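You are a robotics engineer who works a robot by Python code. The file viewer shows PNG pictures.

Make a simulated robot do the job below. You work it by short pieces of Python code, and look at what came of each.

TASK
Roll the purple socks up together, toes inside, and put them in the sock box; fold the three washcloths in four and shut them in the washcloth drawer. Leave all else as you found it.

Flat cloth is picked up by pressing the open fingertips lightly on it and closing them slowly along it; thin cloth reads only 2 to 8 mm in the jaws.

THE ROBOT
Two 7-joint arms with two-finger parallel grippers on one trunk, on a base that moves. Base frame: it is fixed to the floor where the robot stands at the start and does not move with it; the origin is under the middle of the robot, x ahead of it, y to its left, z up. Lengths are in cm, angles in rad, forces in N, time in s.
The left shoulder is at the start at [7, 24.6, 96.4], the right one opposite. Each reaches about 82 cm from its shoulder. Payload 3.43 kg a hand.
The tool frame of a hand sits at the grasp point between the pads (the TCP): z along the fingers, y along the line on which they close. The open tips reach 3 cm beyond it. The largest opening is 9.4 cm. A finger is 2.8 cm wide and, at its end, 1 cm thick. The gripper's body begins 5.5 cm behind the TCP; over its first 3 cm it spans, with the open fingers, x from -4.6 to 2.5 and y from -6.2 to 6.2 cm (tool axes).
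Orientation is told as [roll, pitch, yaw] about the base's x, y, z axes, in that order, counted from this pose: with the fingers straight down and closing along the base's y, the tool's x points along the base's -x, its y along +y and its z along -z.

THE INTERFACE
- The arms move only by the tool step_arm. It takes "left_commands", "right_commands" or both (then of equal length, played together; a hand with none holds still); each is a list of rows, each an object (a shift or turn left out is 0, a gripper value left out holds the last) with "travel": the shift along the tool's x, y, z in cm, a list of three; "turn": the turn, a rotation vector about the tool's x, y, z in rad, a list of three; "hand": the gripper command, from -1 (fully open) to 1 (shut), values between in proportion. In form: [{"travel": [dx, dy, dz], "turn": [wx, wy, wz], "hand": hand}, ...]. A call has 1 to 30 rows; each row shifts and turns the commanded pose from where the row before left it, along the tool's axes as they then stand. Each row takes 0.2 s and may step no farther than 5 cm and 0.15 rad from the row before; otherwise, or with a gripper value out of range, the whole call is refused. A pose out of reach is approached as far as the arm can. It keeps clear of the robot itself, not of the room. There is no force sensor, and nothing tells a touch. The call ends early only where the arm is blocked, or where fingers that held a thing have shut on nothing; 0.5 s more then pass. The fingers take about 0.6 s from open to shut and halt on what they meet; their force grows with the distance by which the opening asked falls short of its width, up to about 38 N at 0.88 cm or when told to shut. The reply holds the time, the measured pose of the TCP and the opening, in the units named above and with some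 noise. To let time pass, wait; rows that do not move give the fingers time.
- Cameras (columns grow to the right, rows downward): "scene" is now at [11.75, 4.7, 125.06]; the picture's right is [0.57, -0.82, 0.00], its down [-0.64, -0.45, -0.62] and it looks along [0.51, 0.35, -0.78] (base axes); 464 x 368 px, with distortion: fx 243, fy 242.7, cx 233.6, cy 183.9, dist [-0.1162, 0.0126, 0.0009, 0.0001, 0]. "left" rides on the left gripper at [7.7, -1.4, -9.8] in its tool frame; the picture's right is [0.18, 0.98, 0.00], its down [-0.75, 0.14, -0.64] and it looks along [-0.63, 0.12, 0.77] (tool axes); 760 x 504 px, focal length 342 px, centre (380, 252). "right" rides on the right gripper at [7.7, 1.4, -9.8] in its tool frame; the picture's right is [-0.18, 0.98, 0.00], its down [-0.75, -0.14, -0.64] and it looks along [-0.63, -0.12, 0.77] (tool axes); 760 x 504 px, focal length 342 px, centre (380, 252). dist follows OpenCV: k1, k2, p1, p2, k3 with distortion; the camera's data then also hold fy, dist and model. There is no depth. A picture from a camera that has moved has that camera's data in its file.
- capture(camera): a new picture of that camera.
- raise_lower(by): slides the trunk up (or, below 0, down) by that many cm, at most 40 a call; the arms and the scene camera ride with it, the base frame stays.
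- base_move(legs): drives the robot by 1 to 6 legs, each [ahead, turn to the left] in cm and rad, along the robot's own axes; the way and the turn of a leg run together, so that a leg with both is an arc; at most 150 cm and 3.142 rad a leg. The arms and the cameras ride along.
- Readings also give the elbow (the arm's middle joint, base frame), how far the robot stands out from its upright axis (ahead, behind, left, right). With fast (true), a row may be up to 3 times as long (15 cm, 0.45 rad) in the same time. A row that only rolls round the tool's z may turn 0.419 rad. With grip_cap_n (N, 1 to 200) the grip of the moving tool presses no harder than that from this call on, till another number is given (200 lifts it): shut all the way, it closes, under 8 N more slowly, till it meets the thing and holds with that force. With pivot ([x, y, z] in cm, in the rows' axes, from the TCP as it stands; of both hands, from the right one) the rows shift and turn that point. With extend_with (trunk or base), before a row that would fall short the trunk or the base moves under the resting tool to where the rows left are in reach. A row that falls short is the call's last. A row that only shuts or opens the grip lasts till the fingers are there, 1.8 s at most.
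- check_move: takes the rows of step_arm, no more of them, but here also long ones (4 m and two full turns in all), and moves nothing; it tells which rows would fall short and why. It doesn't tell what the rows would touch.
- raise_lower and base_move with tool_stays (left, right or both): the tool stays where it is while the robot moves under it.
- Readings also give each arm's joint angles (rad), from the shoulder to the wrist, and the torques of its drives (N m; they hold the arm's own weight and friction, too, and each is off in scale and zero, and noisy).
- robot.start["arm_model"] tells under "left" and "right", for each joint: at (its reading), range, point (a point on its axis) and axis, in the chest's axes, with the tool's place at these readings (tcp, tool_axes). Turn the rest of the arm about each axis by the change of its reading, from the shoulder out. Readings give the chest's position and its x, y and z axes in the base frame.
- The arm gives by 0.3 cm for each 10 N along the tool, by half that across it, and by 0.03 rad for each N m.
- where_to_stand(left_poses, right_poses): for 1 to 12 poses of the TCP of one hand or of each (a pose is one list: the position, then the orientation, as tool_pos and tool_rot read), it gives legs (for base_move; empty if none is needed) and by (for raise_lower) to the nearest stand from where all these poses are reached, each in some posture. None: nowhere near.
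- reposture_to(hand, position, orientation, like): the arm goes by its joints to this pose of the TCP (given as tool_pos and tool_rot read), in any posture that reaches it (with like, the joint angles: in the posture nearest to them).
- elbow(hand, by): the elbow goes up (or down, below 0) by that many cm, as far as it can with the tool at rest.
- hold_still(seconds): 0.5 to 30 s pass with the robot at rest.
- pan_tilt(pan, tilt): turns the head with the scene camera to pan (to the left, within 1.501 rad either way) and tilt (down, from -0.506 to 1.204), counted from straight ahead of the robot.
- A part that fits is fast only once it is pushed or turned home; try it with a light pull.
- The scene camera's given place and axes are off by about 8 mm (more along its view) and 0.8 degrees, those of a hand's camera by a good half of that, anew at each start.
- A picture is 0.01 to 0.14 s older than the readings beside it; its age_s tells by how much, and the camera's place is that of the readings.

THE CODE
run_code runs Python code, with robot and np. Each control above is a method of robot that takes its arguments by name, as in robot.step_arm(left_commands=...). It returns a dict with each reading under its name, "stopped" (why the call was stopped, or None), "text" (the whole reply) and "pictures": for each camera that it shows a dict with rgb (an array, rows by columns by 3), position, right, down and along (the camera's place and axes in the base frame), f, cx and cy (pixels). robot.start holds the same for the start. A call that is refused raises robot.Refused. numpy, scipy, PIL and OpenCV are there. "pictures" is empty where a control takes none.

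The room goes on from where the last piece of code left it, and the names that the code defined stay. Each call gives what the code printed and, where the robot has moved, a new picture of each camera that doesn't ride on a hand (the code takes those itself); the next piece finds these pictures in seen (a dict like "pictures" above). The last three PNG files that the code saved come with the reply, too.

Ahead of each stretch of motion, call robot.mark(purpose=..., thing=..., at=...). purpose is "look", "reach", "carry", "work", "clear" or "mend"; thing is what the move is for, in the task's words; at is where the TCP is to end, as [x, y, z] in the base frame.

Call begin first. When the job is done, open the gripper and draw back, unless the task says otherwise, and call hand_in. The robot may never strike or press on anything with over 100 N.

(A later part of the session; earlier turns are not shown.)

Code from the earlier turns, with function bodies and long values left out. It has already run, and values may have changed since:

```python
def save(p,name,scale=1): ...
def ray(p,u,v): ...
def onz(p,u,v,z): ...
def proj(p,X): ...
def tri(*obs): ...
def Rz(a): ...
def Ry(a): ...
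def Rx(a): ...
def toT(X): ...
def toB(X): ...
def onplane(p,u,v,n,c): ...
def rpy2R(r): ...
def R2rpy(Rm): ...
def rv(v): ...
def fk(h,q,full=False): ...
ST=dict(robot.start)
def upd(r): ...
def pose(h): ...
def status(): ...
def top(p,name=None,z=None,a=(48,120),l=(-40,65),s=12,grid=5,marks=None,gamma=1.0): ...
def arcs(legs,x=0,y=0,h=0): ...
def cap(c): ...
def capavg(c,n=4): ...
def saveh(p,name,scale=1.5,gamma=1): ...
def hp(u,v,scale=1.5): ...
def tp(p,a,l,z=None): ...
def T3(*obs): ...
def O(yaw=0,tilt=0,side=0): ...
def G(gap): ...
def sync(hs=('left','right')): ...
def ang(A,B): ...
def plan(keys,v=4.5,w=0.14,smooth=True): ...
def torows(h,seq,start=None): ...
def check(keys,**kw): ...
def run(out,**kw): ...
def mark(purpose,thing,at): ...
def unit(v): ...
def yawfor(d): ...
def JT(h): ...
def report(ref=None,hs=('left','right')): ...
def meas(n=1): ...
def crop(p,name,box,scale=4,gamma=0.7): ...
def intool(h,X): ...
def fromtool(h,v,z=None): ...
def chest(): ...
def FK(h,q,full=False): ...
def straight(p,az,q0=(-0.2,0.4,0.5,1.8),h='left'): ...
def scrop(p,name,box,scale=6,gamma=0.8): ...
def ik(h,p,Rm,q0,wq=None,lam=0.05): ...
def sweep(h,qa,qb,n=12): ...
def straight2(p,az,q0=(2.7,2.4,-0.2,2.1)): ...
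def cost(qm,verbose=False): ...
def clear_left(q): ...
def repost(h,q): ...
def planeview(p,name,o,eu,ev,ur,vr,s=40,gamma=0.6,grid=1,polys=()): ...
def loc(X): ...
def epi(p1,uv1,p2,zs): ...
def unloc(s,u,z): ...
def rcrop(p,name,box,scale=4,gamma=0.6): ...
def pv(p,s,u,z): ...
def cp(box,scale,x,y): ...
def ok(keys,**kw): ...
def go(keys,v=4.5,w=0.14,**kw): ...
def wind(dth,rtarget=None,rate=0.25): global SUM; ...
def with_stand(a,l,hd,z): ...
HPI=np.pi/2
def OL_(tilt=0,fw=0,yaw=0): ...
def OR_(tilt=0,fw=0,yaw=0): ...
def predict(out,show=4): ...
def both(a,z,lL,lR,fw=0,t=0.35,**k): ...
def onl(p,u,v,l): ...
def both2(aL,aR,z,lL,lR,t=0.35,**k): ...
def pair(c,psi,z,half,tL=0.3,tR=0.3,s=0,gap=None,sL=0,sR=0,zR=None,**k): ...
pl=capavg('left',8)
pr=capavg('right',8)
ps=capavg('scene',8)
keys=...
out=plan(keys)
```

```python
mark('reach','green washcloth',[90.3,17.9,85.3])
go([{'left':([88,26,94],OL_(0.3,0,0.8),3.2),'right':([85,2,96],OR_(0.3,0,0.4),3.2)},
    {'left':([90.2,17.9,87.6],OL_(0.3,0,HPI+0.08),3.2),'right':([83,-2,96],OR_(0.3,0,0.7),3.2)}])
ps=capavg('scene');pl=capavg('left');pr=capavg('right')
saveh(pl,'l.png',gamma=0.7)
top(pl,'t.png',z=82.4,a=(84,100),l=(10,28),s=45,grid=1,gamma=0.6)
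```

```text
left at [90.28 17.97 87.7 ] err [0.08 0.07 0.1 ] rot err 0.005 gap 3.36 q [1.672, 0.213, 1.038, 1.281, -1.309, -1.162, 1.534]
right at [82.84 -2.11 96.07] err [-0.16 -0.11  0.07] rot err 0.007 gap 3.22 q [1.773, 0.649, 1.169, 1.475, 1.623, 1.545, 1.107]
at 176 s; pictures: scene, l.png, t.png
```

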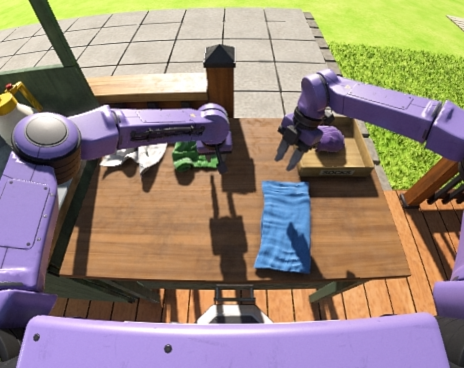

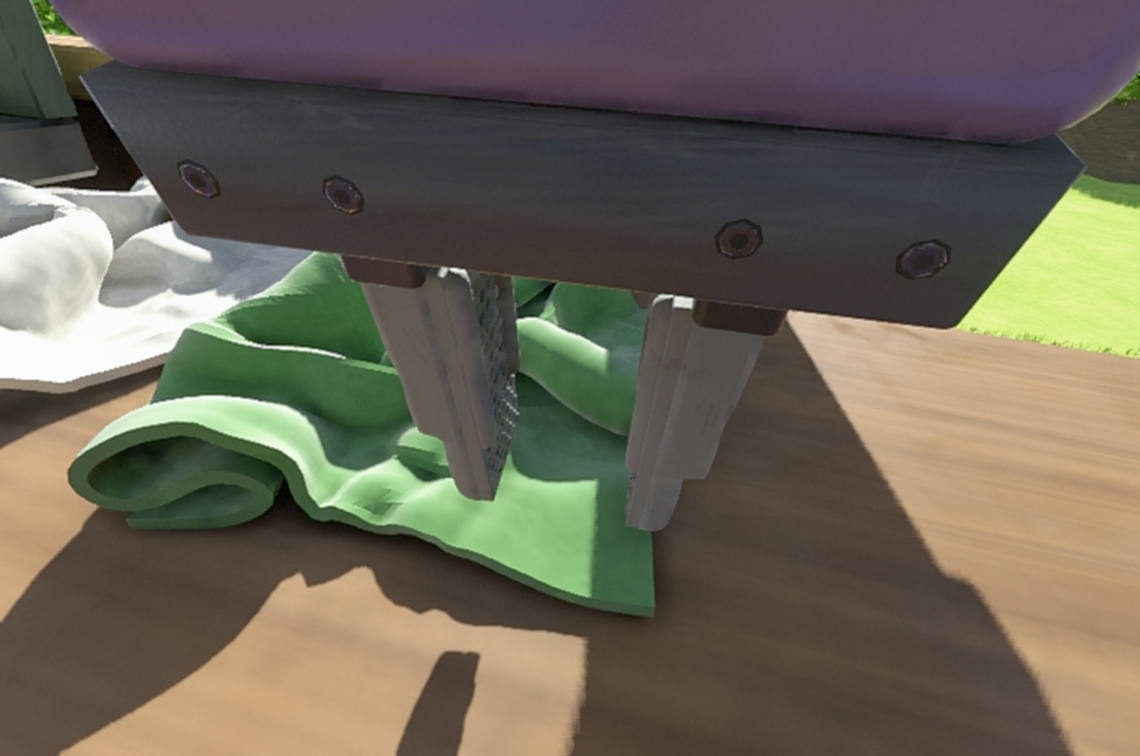

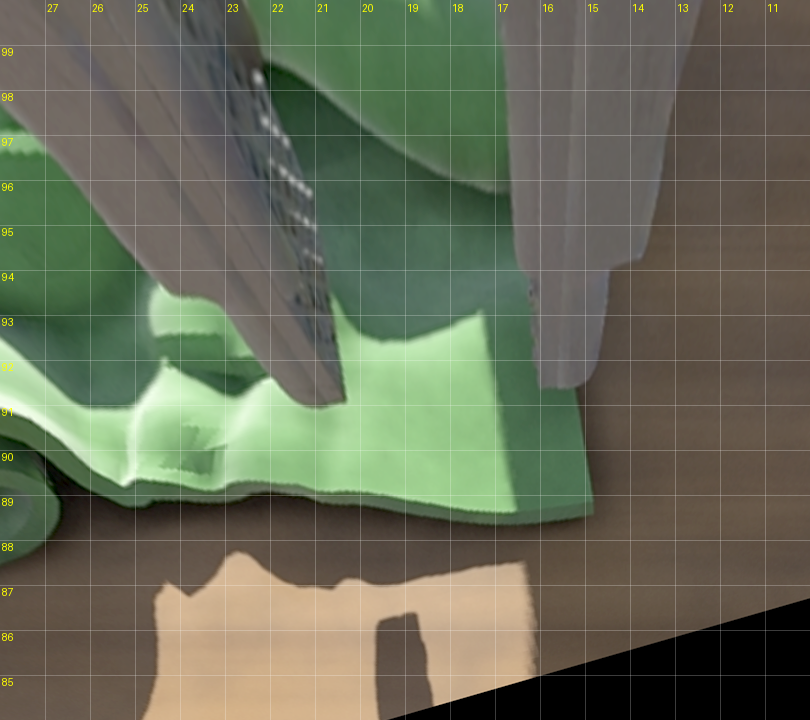

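```python
go([{'left':([89.8,17.4,86.0],None,None),'n':2},{'left':([89.8,17.4,85.25],None,None),'n':2},{'left':(None,None,0.0),'n':6},{'left':(None,None,0.0),'n':1}])
pl=capavg('left'); saveh(pl,'l.png',gamma=0.7)
```

```text
left at [89.95 17.45 85.55] err [0.15 0.05 0.3 ] rot err 0.005 gap 0.3 q [1.639, 0.18, 1.011, 1.251, -1.332, -1.119, 1.536]
at 179 s; pictures: scene, l.png
```

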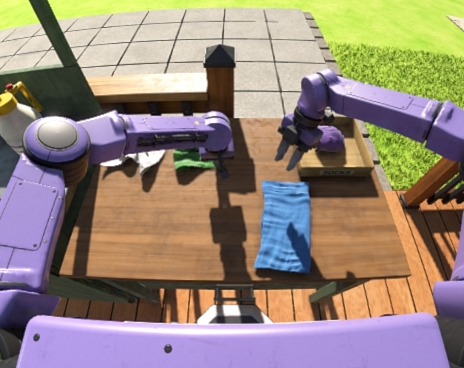

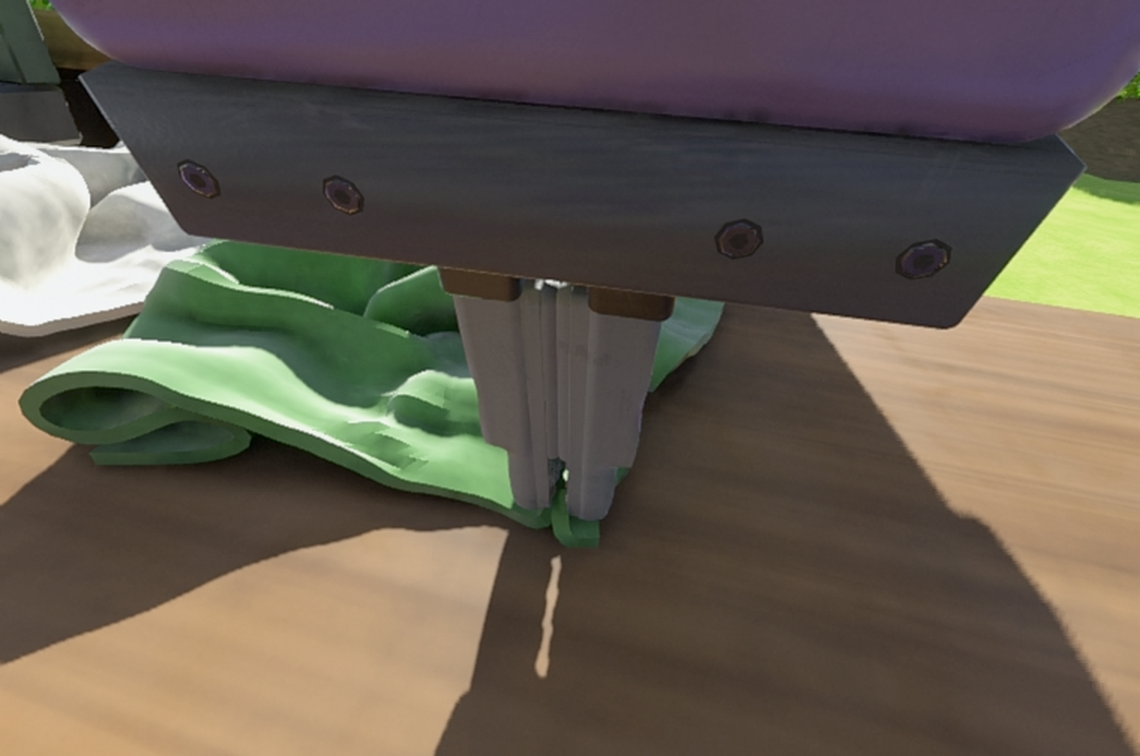

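```python
mark('carry','green washcloth',[66,24,87.5])
go([{'left':([86,17.6,87],None,None),'n':2},{'left':([76,20,87.5],OL_(0.3,0,1.45),None),'v':3},{'left':([66,24,87.5],OL_(0.3,0,1.2),None),'v':3}])
ps=capavg('scene');pl=capavg('left');pr=capavg('right')
top(ps,'s.png',a=(50,115),l=(-40,65),s=11)
saveh(pl,'l.png',gamma=0.7);saveh(pr,'r.png',gamma=0.7)
```

```text
left at [66.14 24.08 87.59] err [0.14 0.08 0.09] rot err 0.002 gap 0.28 q [1.902, 0.688, 0.812, 2.353, -1.831, -1.105, 1.751]
at 182 s; pictures: scene, s.png, l.png, r.png
```

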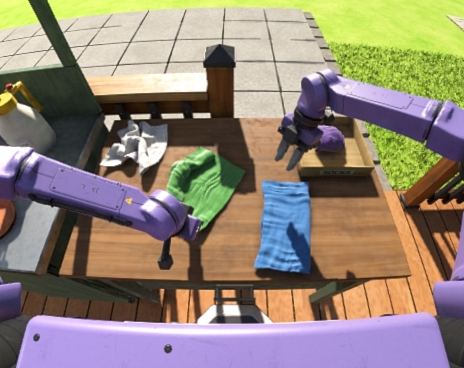

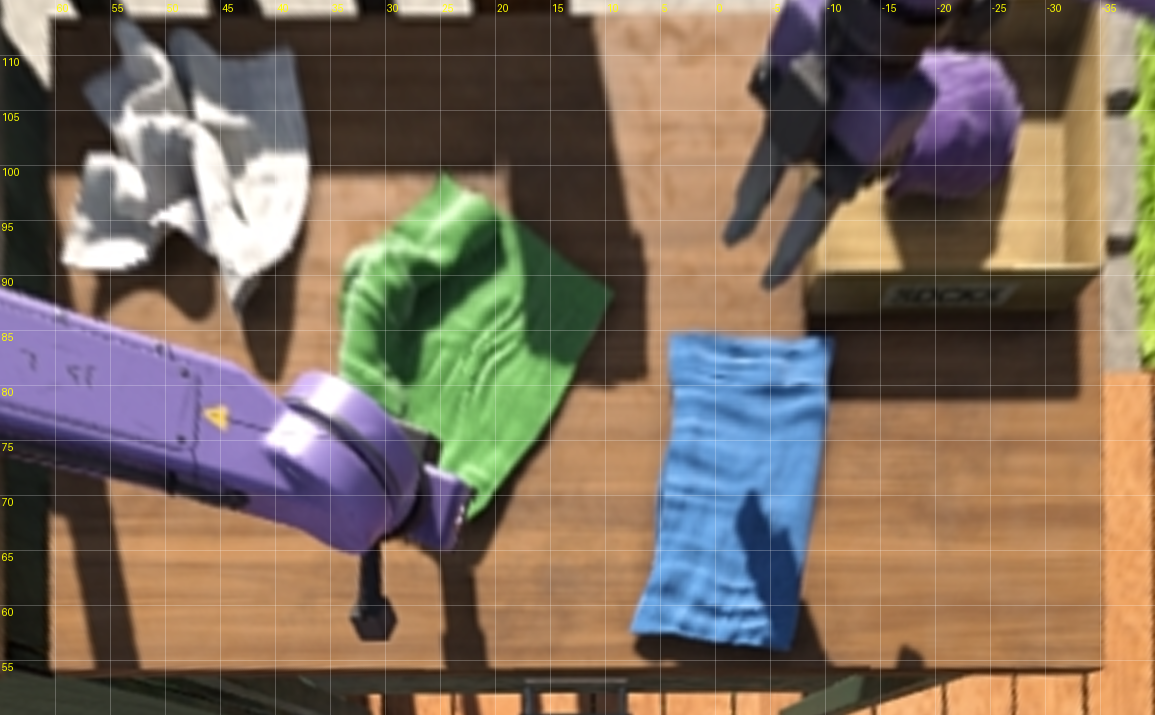

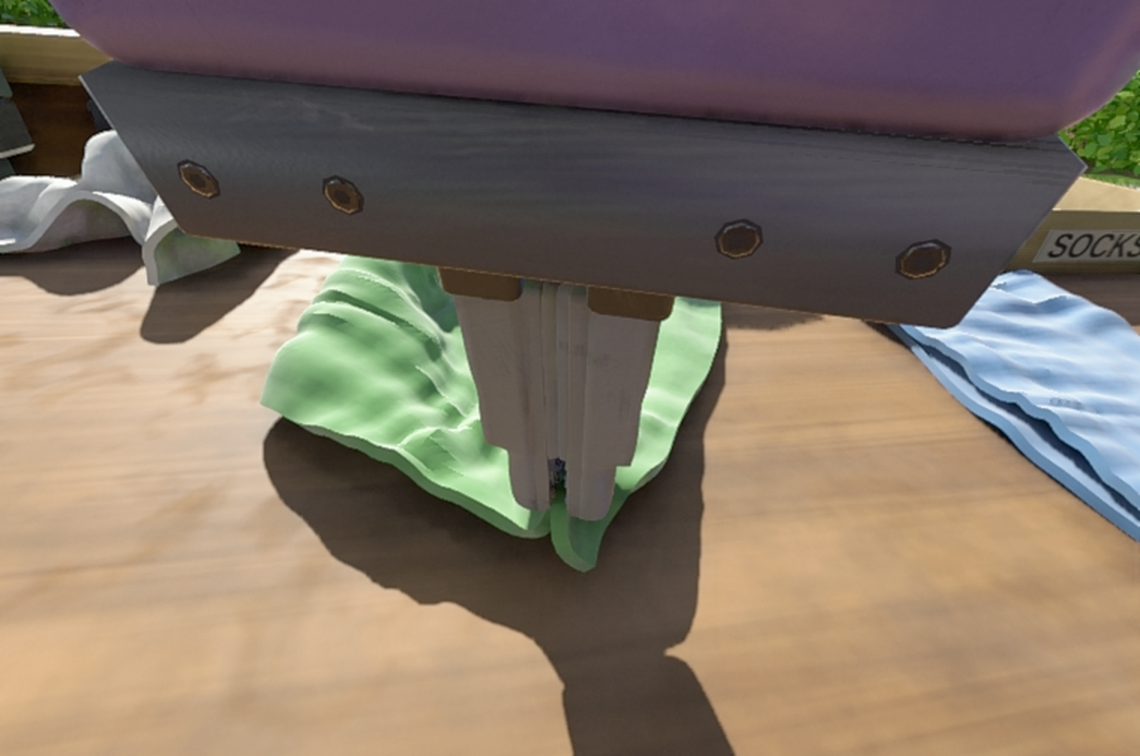

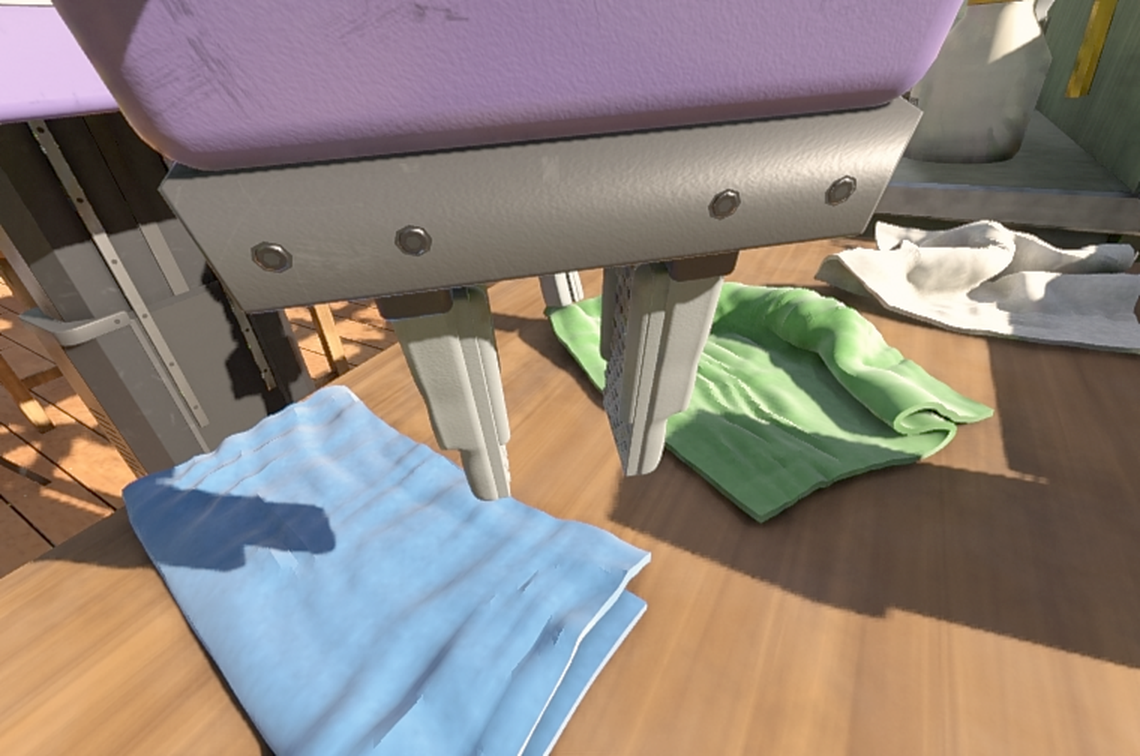

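```python
c=toT(onz(pr,*hp(761,517),82.5)); e1=toT(onz(pr,*hp(668,445),82.5)); e2=toT(onz(pr,*hp(850,470),82.5)); print(c,e1,e2)
print('held edge dir',np.arctan2((e1-c)[1],(e1-c)[0]),'side dir',np.arctan2((e2-c)[1],(e2-c)[0]))
top(pr,'t.png',z=82.5,a=(76,100),l=(3,28),s=36,grid=1,gamma=0.6)
# chest underside and column
for nm,(u,v) in {'chest under':(60,120),'rail a':(205,425),'rail b':(270,390)}.items():
    o,d=ray(pr,*hp(u,v)); o=toT(o); d=toT(d)
    print(nm,[np.round(o+d*(a-o[0])/d[0],1) for a in (45,40,30,24,20)])
```

```text
[86.86  9.05 82.5 ] [80.69 12.18 82.5 ] [90.39 14.7  82.5 ]
held edge dir 2.6719100355329055 side dir 1.0127403125066923
chest under [array([ 45. ,   3.2, 100.8]), array([ 40. ,   4.8, 100.6]), array([ 30. ,   8.1, 100. ]), array([24. , 10. , 99.7]), array([20. , 11.3, 99.5])]
rail a [array([45. ,  2.1, 78.6]), array([40. ,  3.6, 75.7]), array([30. ,  6.6, 70.1]), array([24. ,  8.4, 66.7]), array([20. ,  9.6, 64.4])]
rail b [array([45. ,  7.9, 78.5]), array([40. , 10. , 75.6]), array([30. , 14.4, 69.9]), array([24. , 17. , 66.5]), array([20. , 18.7, 64.3])]
at 182 s; pictures: t.png
```

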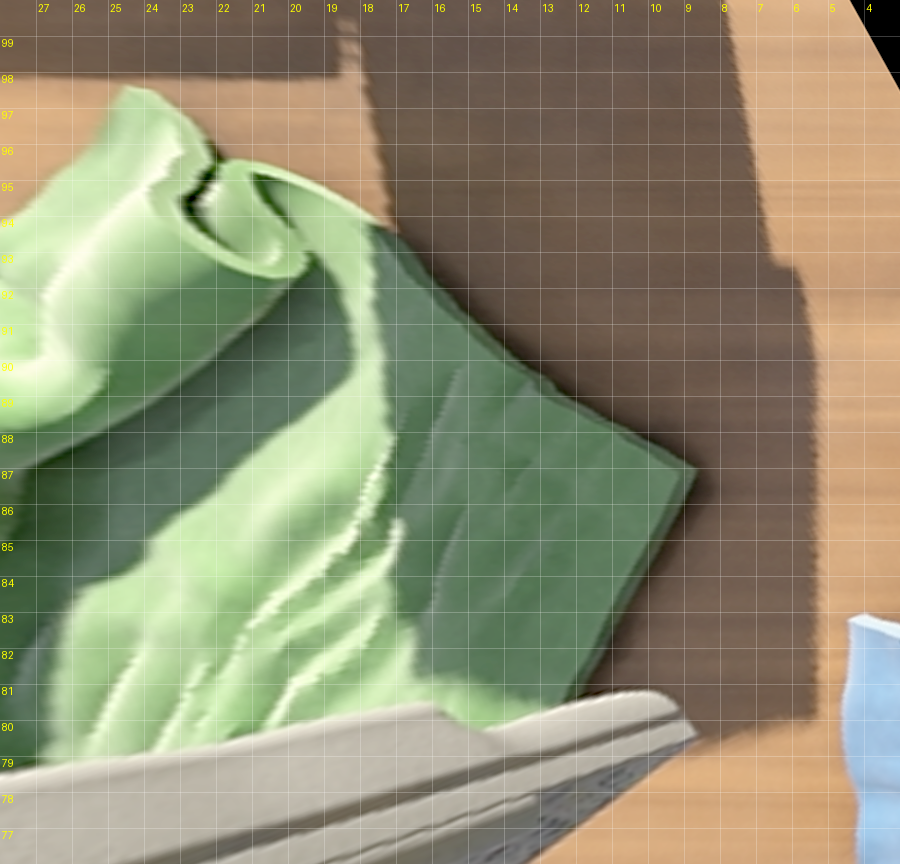

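```python
mark('reach','green washcloth',[87.1,11.4,85.25])
go([{'right':([86.5,9.5,90.5],OR_(0.3,0,1.1),3.2)},{'right':([87.1,11.4,87.0],None,None),'n':2}])
pr=capavg('right'); saveh(pr,'r.png',gamma=0.6)
top(pr,'t.png',z=82.45,a=(80,96),l=(3,21),s=45,grid=1,gamma=0.6)
def tips(h,gap=None):
    p,Rm=pose(h); g=ST[h+'_finger_gap'] if gap is None else gap
    return [p+Rm@np.array([1.3,s*g/2,3.0]) for s in (-1,1)]
print(tips('right'))
```

```text
right at [86.91 11.37 87.14] err [-0.19 -0.03  0.14] rot err 0.005 gap 3.22 q [1.506, 0.014, 1.15, 0.733, 1.641, 1.641, 0.595]
[array([87.96, 12.66, 83.9 ]), array([86.49,  9.79, 83.88])]
at 184 s; pictures: scene, r.png, t.png
```

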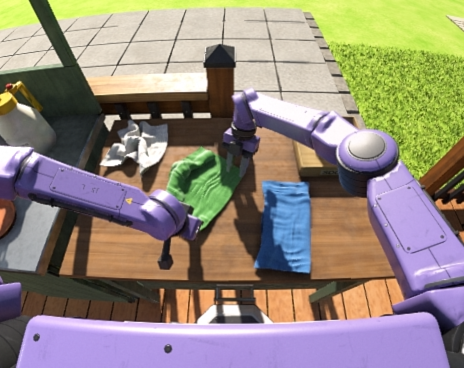

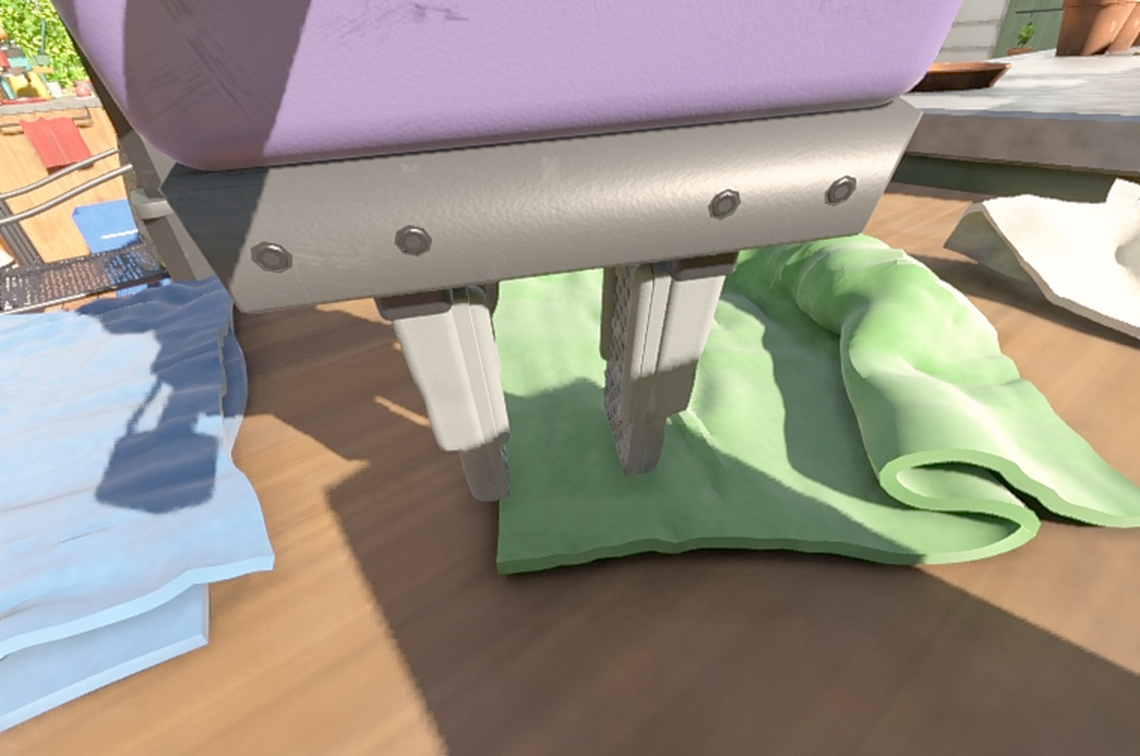

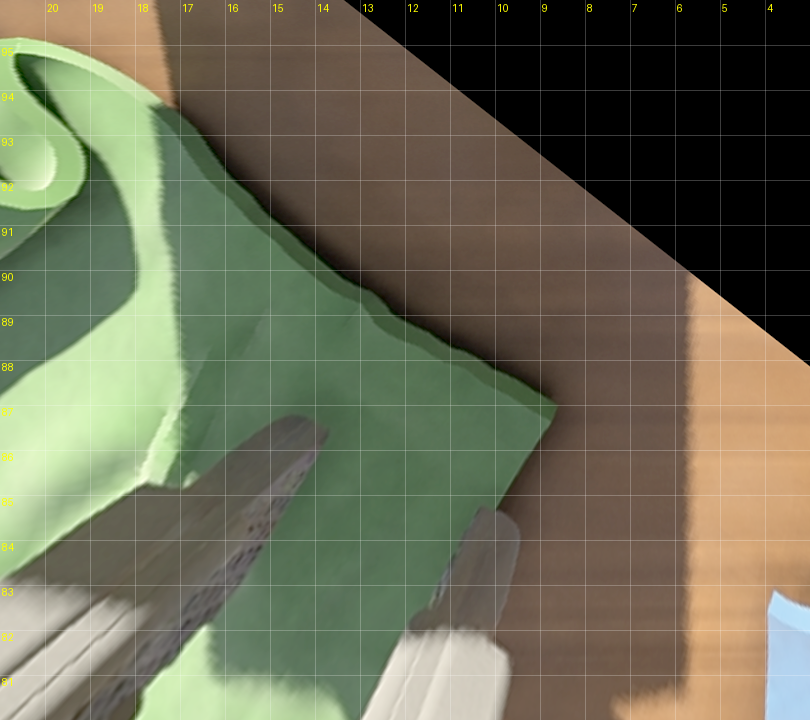

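```python
go([{'right':([87.3,11.65,86.0],None,None),'n':1},{'right':([87.3,11.65,85.22],None,None),'n':2},{'right':(None,None,0.0),'n':6},{'right':(None,None,0.0),'n':1}])
pr=capavg('right'); saveh(pr,'r.png',gamma=0.6)
C=(70.3,17.5); PS=1.3
lift=[pair((76,19),1.1,93,12.0,0.3,0.3),pair((73,21.5),1.2,103,12.3,0.25,0.25),pair(C,PS,114,12.6,0.2,0.2,s=5)]
lay=[pair(C,PS,z,12.6,0.2,0.2,s=s) for s,z in ((5,108.5),(2,106),(-4,102),(-11.5,96))]
fold=[pair(C,PS,z,12.6,t,t,s=s) for s,z,t in ((-7,95.5,0.2),(-3,93,0.25),(1,90,0.3),(3.5,86.8,0.3))]
print(ok(lift),ok(lift+lay),ok(lift+lay+fold)); predict(plan(lift+lay+fold),3)
```

```text
right at [87.17 11.63 85.62] err [-0.13 -0.02  0.4 ] rot err 0.005 gap 0.62 q [1.463, -0.035, 1.145, 0.639, 1.639, 1.639, 0.557]
CHECK: left hand would fall short: row 4, 5, 6, 7 (row 4: joint 4 at its end (1 is at the shoulder); short by 3.4 cm and 0.035 rad; another posture of the arm reaches the last pose; with extend_with the robot looks for a place from which the rows are in reach)
CHECK: left hand would fall short: row 4, 5, 6, 7 (row 4: joint 4 at its end (1 is at the shoulder); short by 3.4 cm and 0.035 rad; another posture of the arm reaches the last pose; with extend_with the robot looks for a place from which the rows are in reach)
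CHECK: left hand would fall short: row 4, 5, 6, 7 (row 4: joint 4 at its end (1 is at the shoulder); short by 3.4 cm and 0.035 rad; the last pose is in reach with the trunk moved by 5.0 cm; with extend_with the robot looks for a place from which the rows are in reach)
False False False
left 0 [65.65 24.22 90.25] [ 1.98  0.73  0.83  2.4  -1.74 -1.11  1.66] 0.0 elb [ 58.11  55.25 125.62]
left 3 [62.79 25.45 99.67] [ 2.27  0.84  0.93  2.5  -1.25 -1.25  1.52] 1.31 elb [ 53.57  57.41 130.51]
left 4 [ 61.54  25.96 103.  ] [ 2.37  0.86  0.98  2.5  -1.04 -1.33  1.51] 2.01 elb [ 51.89  57.78 132.06]
left 5 [ 60.86  25.87 106.67] [ 2.48  0.88  1.04  2.5  -0.85 -1.42  1.52] 1.55 elb [ 50.    58.15 133.45]
left 6 [ 60.18  25.78 110.33] [ 2.58  0.91  1.09  2.5  -0.67 -1.5   1.55] 0.61 elb [ 47.97  58.66 134.41]
left 8 [ 59.5   25.69 111.25] [ 2.62  0.9   1.11  2.5  -0.61 -1.53  1.59] 0.41 elb [ 47.44  58.52 134.96]
left 9 [ 59.5   25.69 108.5 ] [ 2.55  0.86  1.07  2.5  -0.71 -1.47  1.6 ] 1.38 elb [ 49.08  57.77 134.72]
left 10 [ 58.69  22.8  106.  ] [ 2.47  0.71  1.1   2.5  -0.82 -1.35  1.7 ] 1.34 elb [ 51.98  54.31 136.07]
left 11 [ 57.89  19.91 104.  ] [ 2.43  0.57  1.12  2.5  -0.91 -1.25  1.81] 0.71 elb [ 54.19  50.78 136.98]
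left 12 [ 57.09  17.02 102.  ] [ 2.39  0.43  1.13  2.49 -1.01 -1.17  1.93] 0.0 elb [ 56.04  46.98 137.45]
left 15 [55.08  9.79 96.  ] [ 2.26  0.03  1.14  2.31 -1.19 -1.06  2.17] 0.0 elb [ 59.54  35.61 135.76]
left 18 [56.82 16.05 94.25] [ 2.26  0.21  0.98  2.47 -1.41 -1.01  2.17] 0.0 elb [ 59.61  41.06 135.38]
left 20 [57.89 19.91 91.5 ] [ 2.21  0.27  0.82  2.5  -1.66 -0.99  2.23] 0.82 elb [ 60.41  43.1  133.6 ]
left 21 [58.43 21.83 90.  ] [ 2.17  0.3   0.74  2.5  -1.8  -0.99  2.26] 1.35 elb [ 60.88  44.18 132.37]
left 22 [59.1  24.24 86.8 ] [ 2.08  0.37  0.61  2.5  -2.02 -0.99  2.29] 0.7 elb [ 61.5   46.46 129.74]
right 0 [87.   12.6  89.11] [ 1.53 -0.03  1.15  0.7   1.64  1.69  0.58] 0.0 elb [ 65.29  -8.28 116.04]
right 3 [85.21 15.88 99.67] [ 1.75 -0.02  1.19  0.86  1.64  1.81  0.62] 0.0 elb [ 65.11  -8.41 122.36]
right 6 [ 84.01  18.31 110.33] [ 1.94 -0.11  1.2   0.79  1.64  2.03  0.46] 0.0 elb [ 63.38  -5.82 127.69]
right 9 [ 83.78  18.95 108.5 ] [ 1.92 -0.11  1.2   0.82  1.63  1.97  0.48] 0.0 elb [ 63.58  -5.7  127.01]
right 12 [ 81.37  10.28 102.  ] [1.88 0.26 1.2  1.32 1.6  1.73 0.68] 0.0 elb [ 64.17 -16.48 126.06]
right 15 [79.36  3.05 96.  ] [1.83 0.49 1.13 1.56 1.54 1.59 0.73] 0.0 elb [ 62.76 -23.05 123.99]
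right 18 [81.1   9.31 94.25] [1.74 0.27 1.16 1.32 1.57 1.6  0.72] 0.0 elb [ 64.92 -16.92 122.04]
right 21 [82.71 15.09 90.  ] [1.59 0.01 1.16 0.93 1.62 1.67 0.58] 0.0 elb [ 65.48  -9.29 117.69]
right 22 [83.38 17.5  86.8 ] [ 1.49 -0.14  1.14  0.69  1.61  1.68  0.5 ] 0.01 elb [ 64.58  -5.06 114.83]
at 192 s; pictures: scene, r.png
```

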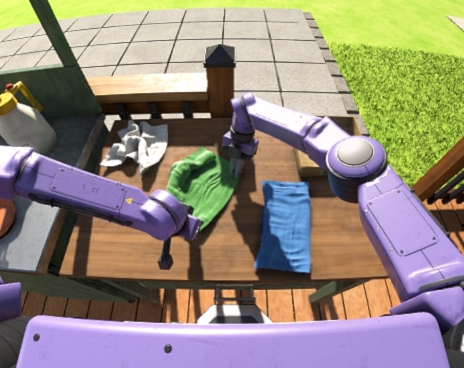

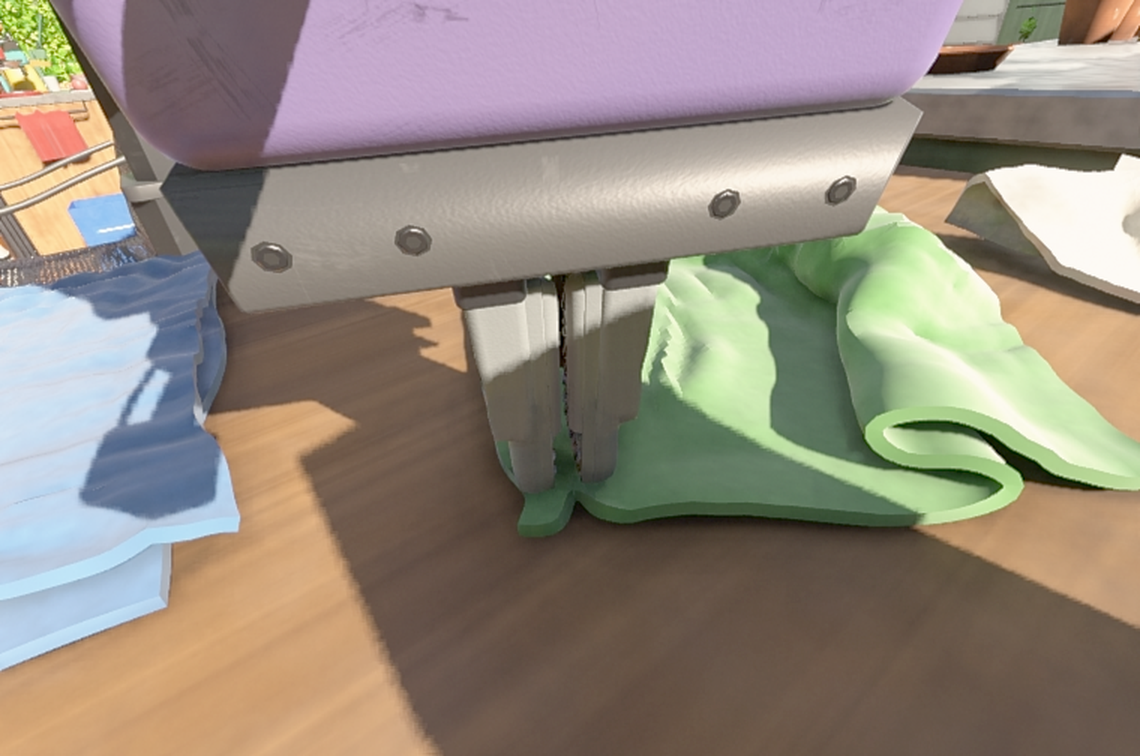

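```python
def chain(keys,q0,show=0):
    out=plan(keys); res={}
    for h,s in out.items():
        q=np.array(q0[h]); worst=0; Q=[]
        for (p,Rm,g) in s:
            q,e=ik(h,p,Rm,q,lam=0.3); worst=max(worst,e); Q.append(q)
        Q=np.array(Q); res[h]=q
        print(h,'worst %.2f'%worst,'min',Q.min(0),'max',Q.max(0))
    return res
q0={h:ST[h+'_joint angles'] for h in('left','right')}
def layfold(C,PS,hw=12.6):
    lay=[pair(C,PS,z,hw,0.2,0.2,s=s) for s,z in ((5,114),(5,108.5),(2,106),(-4,102),(-11.5,96))]
    fold=[pair(C,PS,z,hw,t,t,s=s) for s,z,t in ((-7,95.5,0.2),(-3,93,0.25),(1,90,0.3),(3.5,86.8,0.3))]
    return lay+fold
for hd in (0.3,0.4,0.5):
    with with_stand(29.5,12.6,hd,118.4):
        print('heading',hd); r=chain(lift[:2]+layfold((70,17),1.35),q0)
        chain([pair((72,36),1.3,103,12.3,0.25,0.25)]+layfold((69.5,34),1.4),q0)
```

```text
heading 0.3
left worst 0.00 min [ 1.86 -0.21  0.8   2.08 -1.85 -1.49  1.33] max [ 2.43  0.57  1.34  2.33 -0.58 -0.91  2.09]
right worst 0.01 min [1.59 0.41 1.02 1.29 1.42 1.49 0.67] max [2.09 0.99 1.2  1.88 1.61 1.98 0.93]
left worst 1.00 min [ 1.87  0.41  0.6   2.18 -1.97 -1.73  1.11] max [ 2.59  1.17  1.05  2.5  -0.58 -1.01  1.87]
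right worst 1.03 min [ 1.36 -0.39  1.13  0.2   1.32  1.48  0.26] max [1.88 0.51 1.4  1.51 1.64 2.3  0.93]
heading 0.4
left worst 0.01 min [ 1.81 -0.27  0.85  2.02 -1.8  -1.49  1.25] max [ 2.37  0.47  1.4   2.26 -0.6  -0.9   1.97]
right worst 0.01 min [1.61 0.59 0.99 1.44 1.34 1.45 0.74] max [2.12 1.18 1.19 1.98 1.58 1.98 0.99]
left worst 0.00 min [ 1.82  0.33  0.73  2.09 -1.89 -1.65  1.06] max [ 2.48  1.01  1.14  2.46 -0.61 -1.    1.78]
right worst 0.01 min [ 1.47 -0.11  1.13  0.59  1.51  1.44  0.51] max [1.96 0.7  1.22 1.64 1.63 2.14 1.01]
heading 0.5
left worst 0.01 min [ 1.77 -0.33  0.9   1.97 -1.75 -1.5   1.16] max [ 2.31  0.37  1.45  2.19 -0.62 -0.89  1.85]
right worst 0.01 min [1.62 0.77 0.98 1.56 1.23 1.43 0.8 ] max [2.15 1.4  1.19 2.07 1.54 2.01 1.03]
left worst 0.01 min [ 1.78  0.24  0.82  2.   -1.83 -1.61  1.01] max [ 2.37  0.86  1.23  2.37 -0.63 -0.98  1.7 ]
right worst 0.01 min [1.51 0.13 1.12 0.89 1.47 1.42 0.69] max [2.   0.89 1.22 1.76 1.61 2.04 1.07]
at 192 s; pictures: none, as the robot has not moved
```

```python
mark('carry','green washcloth',[65.5,24.3,92])
go([pair((76.3,18.2),1.06,92,12.2,0.28,0.28,n=3)])
r=upd(robot.base_move(legs=[[0,0.45]],tool_stays='both')); print(r['text'][:300]); sync(); status()
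C=(70,17); PS=1.35
lift=[pair((73.5,21),1.2,103,12.4,0.25,0.25),pair(C,PS,114,12.6,0.2,0.2,s=5)]
print(ok(lift+layfold(C,PS)[1:]))
```

```text
STOPPED stopped in row 3 (right hand): the held thing left the tool; the commanded pose is now the measured one time: 193.0
left_tool_pos: [53.73, 45.05, 91.93]
left_tool_rot: [0.002, -0.279, -0.161]
left_finger_gap: 0.28
left_joint angles: [2.053, 0.749, 0.827, 2.41, -1.635, -1.086, 1.497]
left_joint torques: [11.52, -1.29, 6.86, -0.37, -0.15, 0.07, -0.03]
left_elbow: [35.2, 71.7, 127.0]
right_tool_pos: [77.61, 40.78, 91.88]
right_tool_rot: [-0.002, -0.279, 2.977]
right_finger_gap: 0.0
right_joint angles: [1.606, 0.051, 1.171, 0.843, 1.634, 1.672, 0.693]
right_joint torques: [16.47, -1.17, 6.59, -3.11, 0.26, 0.31, -0.01]
right_elbow: [65.3, 12.3, 118.2]
left joints allow a turn about the tool's z of: [
time: 197.5
left_tool_pos: [53.74, 45.02, 91.94]
left_tool_rot: [0.002, -0.278, -0.161]
left_finger_gap: 0.28
left_joint angles: [1.876, 0.227, 1.091, 2.007, -1.412, -1.037, 1.131]
left_joint torques: [12.81, 0.84, 8.59, -2.11, -0.17, 0.31, -0.11]
left_elbow: [27.4, 66.9, 125.6]
right_tool_pos: [77.
left [65.8  24.19 91.94] [ 0.   -0.28 -0.51] gap 0.28 q [1.876, 0.227, 1.091, 2.007, -1.412, -1.037, 1.131] elb [ 48.41  53.69 125.6 ]
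right [86.79 12.07 91.92] [-0.   -0.28  2.64] gap 0.0 q [1.763, 0.916, 1.089, 1.583, 1.555, 1.484, 1.052] elb [ 73.59 -16.99 120.6 ]
t 197.5 base [29.58 12.82] 0.455 chest [ 29.51  12.7  118.23] out [59.0, 27.0, 36.0, 54.0] stopped None
CHECK: left hand would fall short: row 13, 14 (row 13: the arm would meet the robot's body; short by 3.2 cm and 0.0 rad; another posture of the arm reaches the last pose; with extend_with the robot looks for a place from which the rows are in reach)
False
at 198 s; pictures: scene
```

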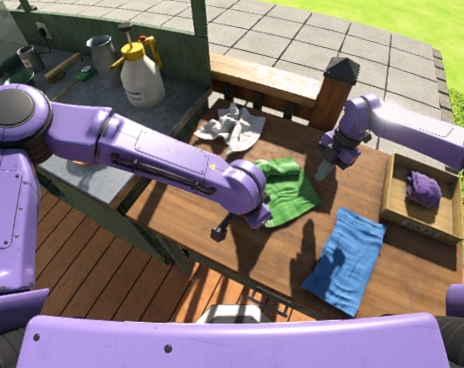

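```python
ps=capavg('scene');pl=capavg('left');pr=capavg('right')
top(ps,'s.png',a=(50,115),l=(-40,65),s=11)
saveh(pr,'r.png',gamma=0.6)
top(pr,'t.png',z=82.45,a=(74,96),l=(3,27),s=36,grid=1,gamma=0.6)
```

```text
at 198 s; pictures: s.png, r.png, t.png
```

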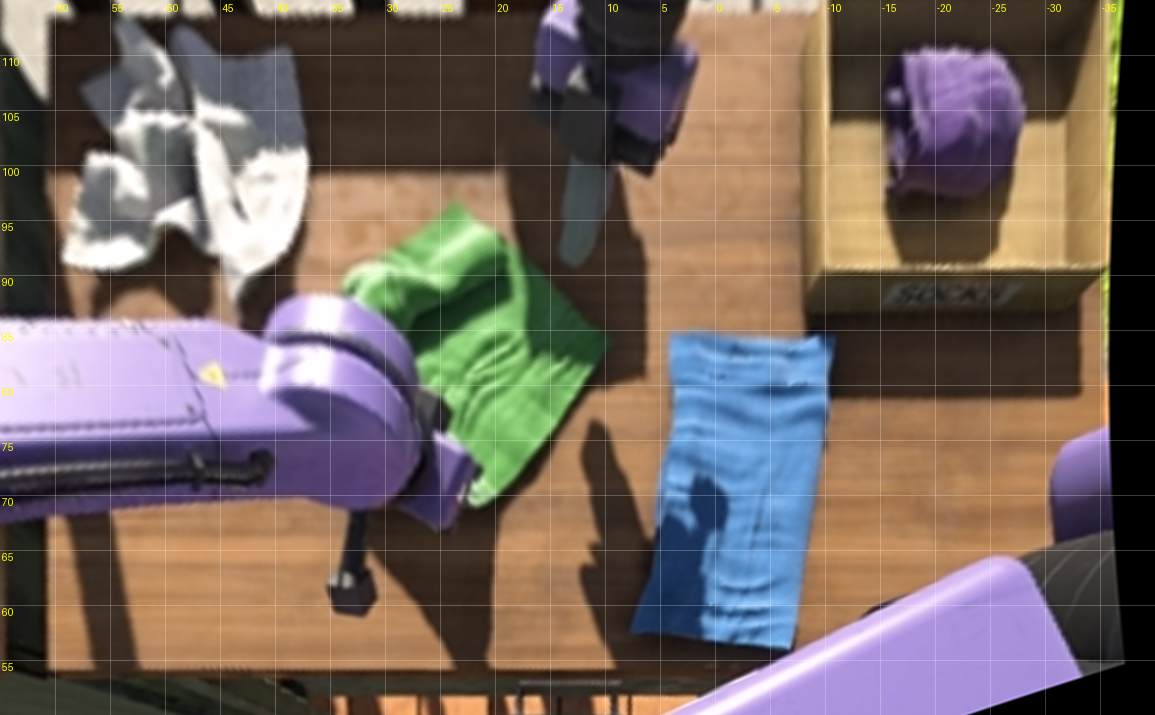

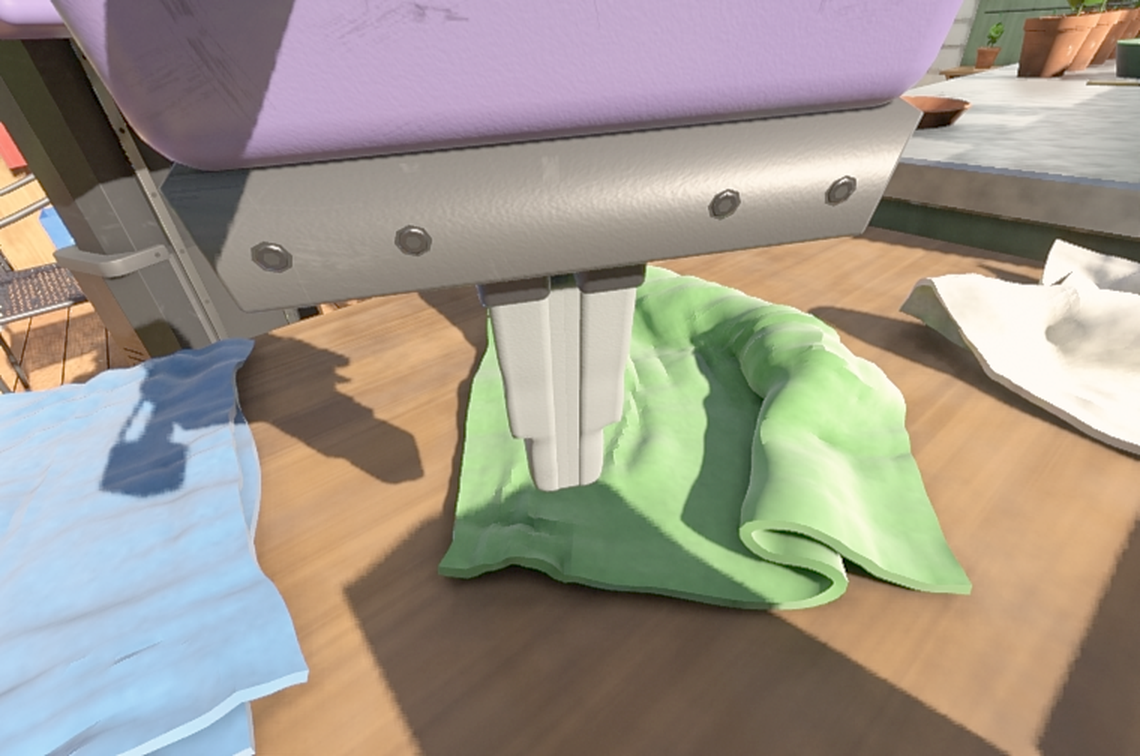

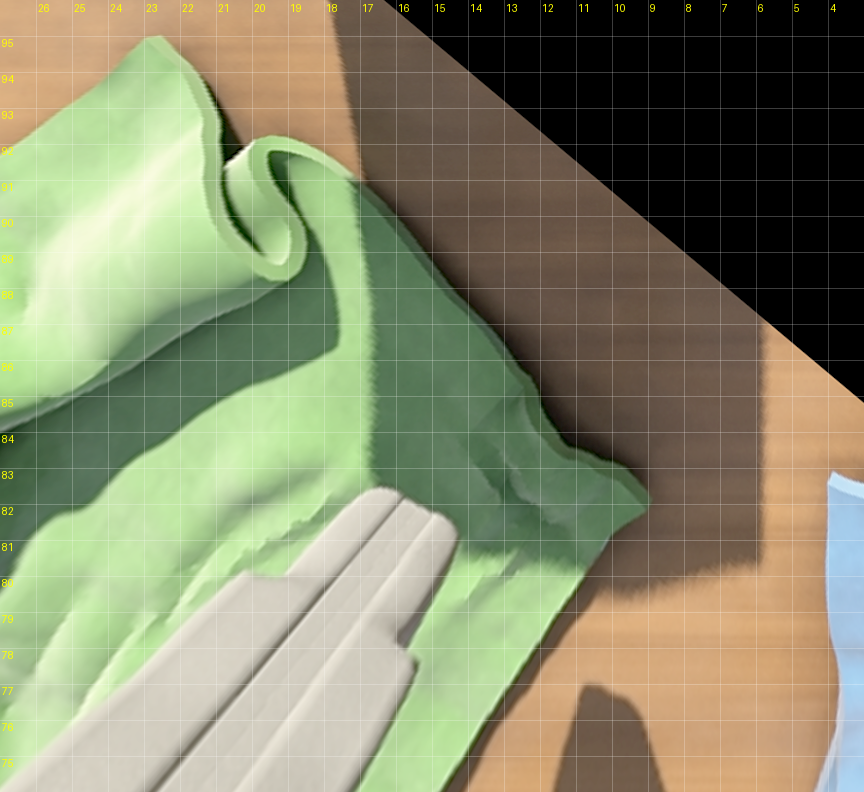

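```python
mark('mend','green washcloth',[83.2,11.55,85.3])
go([{'right':([83.5,11.6,87.5],OR_(0.3,0,0.9),4.1),'n':3},{'right':([83.3,11.6,86.0],None,None),'n':2},{'right':([83.3,11.6,85.3],None,None),'n':2},{'right':(None,None,0.0),'n':8},{'right':(None,None,0.0),'n':1}])
pr=capavg('right'); saveh(pr,'r.png',gamma=0.6); pl=capavg('left'); saveh(pl,'l.png',gamma=0.6)
for C,PS in (((75.5,17),1.35),((74,17.5),1.35),((73,18),1.3)):
    print(C,PS,ok([pair((75,18.5),1.0,94,11.3,0.28,0.28),pair((75,21),1.2,103,12,0.25,0.25)]+layfold(C,PS,12.3)))
```

```text
right at [83.32 11.66 85.58] err [0.02 0.06 0.28] rot err 0.004 gap 0.64 q [1.637, 0.972, 1.075, 1.689, 1.539, 1.258, 1.332]
(75.5, 17) 1.35 True
(74, 17.5) 1.35 True
(73, 18) 1.3 True
at 206 s; pictures: scene, r.png, l.png
```

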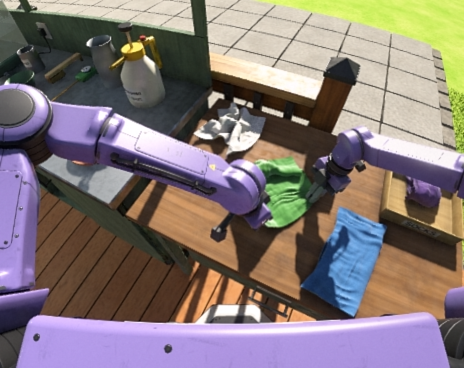

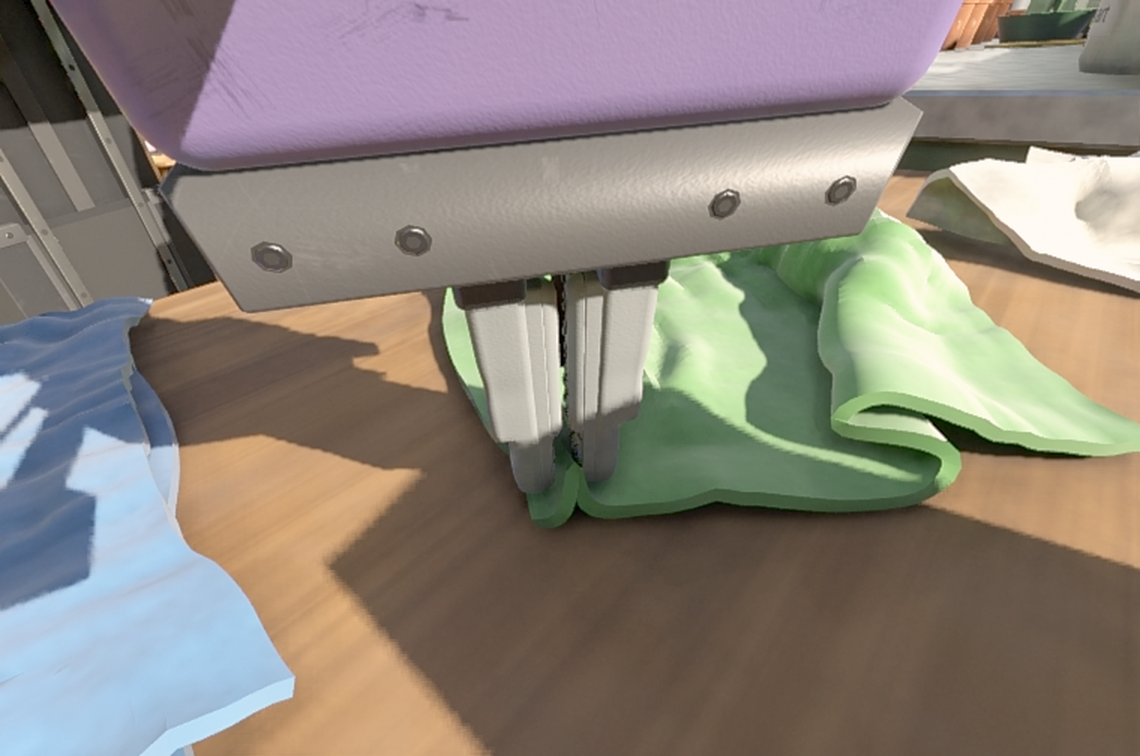

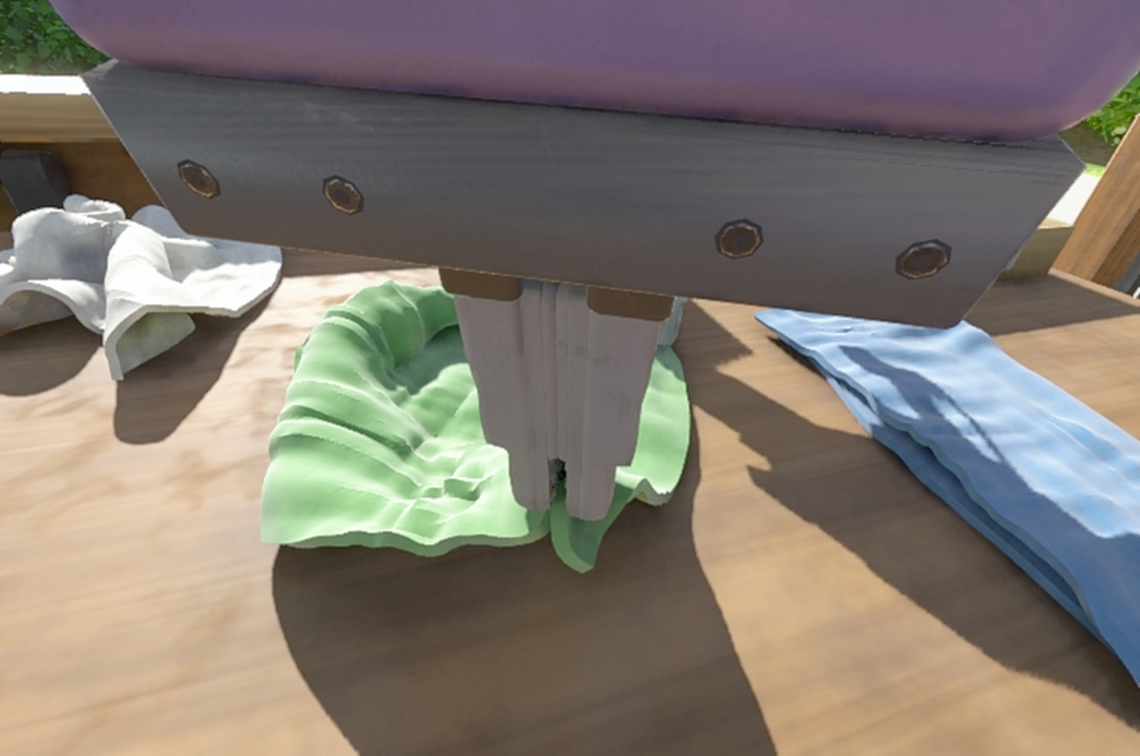

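```python
C=(73,17.5); PS=1.35
mark('work','green washcloth',[62.4,25,114])
okk=go([pair((75,18.5),1.0,94,11.0,0.28,0.28,v=3),pair((75,21),1.2,103,11.5,0.25,0.25,v=3.5),pair(C,PS,114,12.0,0.2,0.2,s=5,v=3.5)])
ps=capavg('scene');pl=capavg('left');pr=capavg('right')
scrop(ps,'s.png',(150,80,400,330),scale=4); saveh(pl,'l.png',gamma=0.7);saveh(pr,'r.png',gamma=0.7)
```

```text
left at [ 62.38  24.95 114.05] err [-0.   -0.05  0.05] rot err 0.004 gap 0.28 q [2.353, 0.353, 1.356, 2.014, -0.599, -1.461, 1.288]
right at [ 85.85  19.73 114.04] err [ 0.05 -0.02  0.04] rot err 0.008 gap 0.39 q [2.145, 0.621, 1.136, 1.388, 1.569, 1.995, 0.696]
at 210 s; pictures: scene, s.png, l.png, r.png
```

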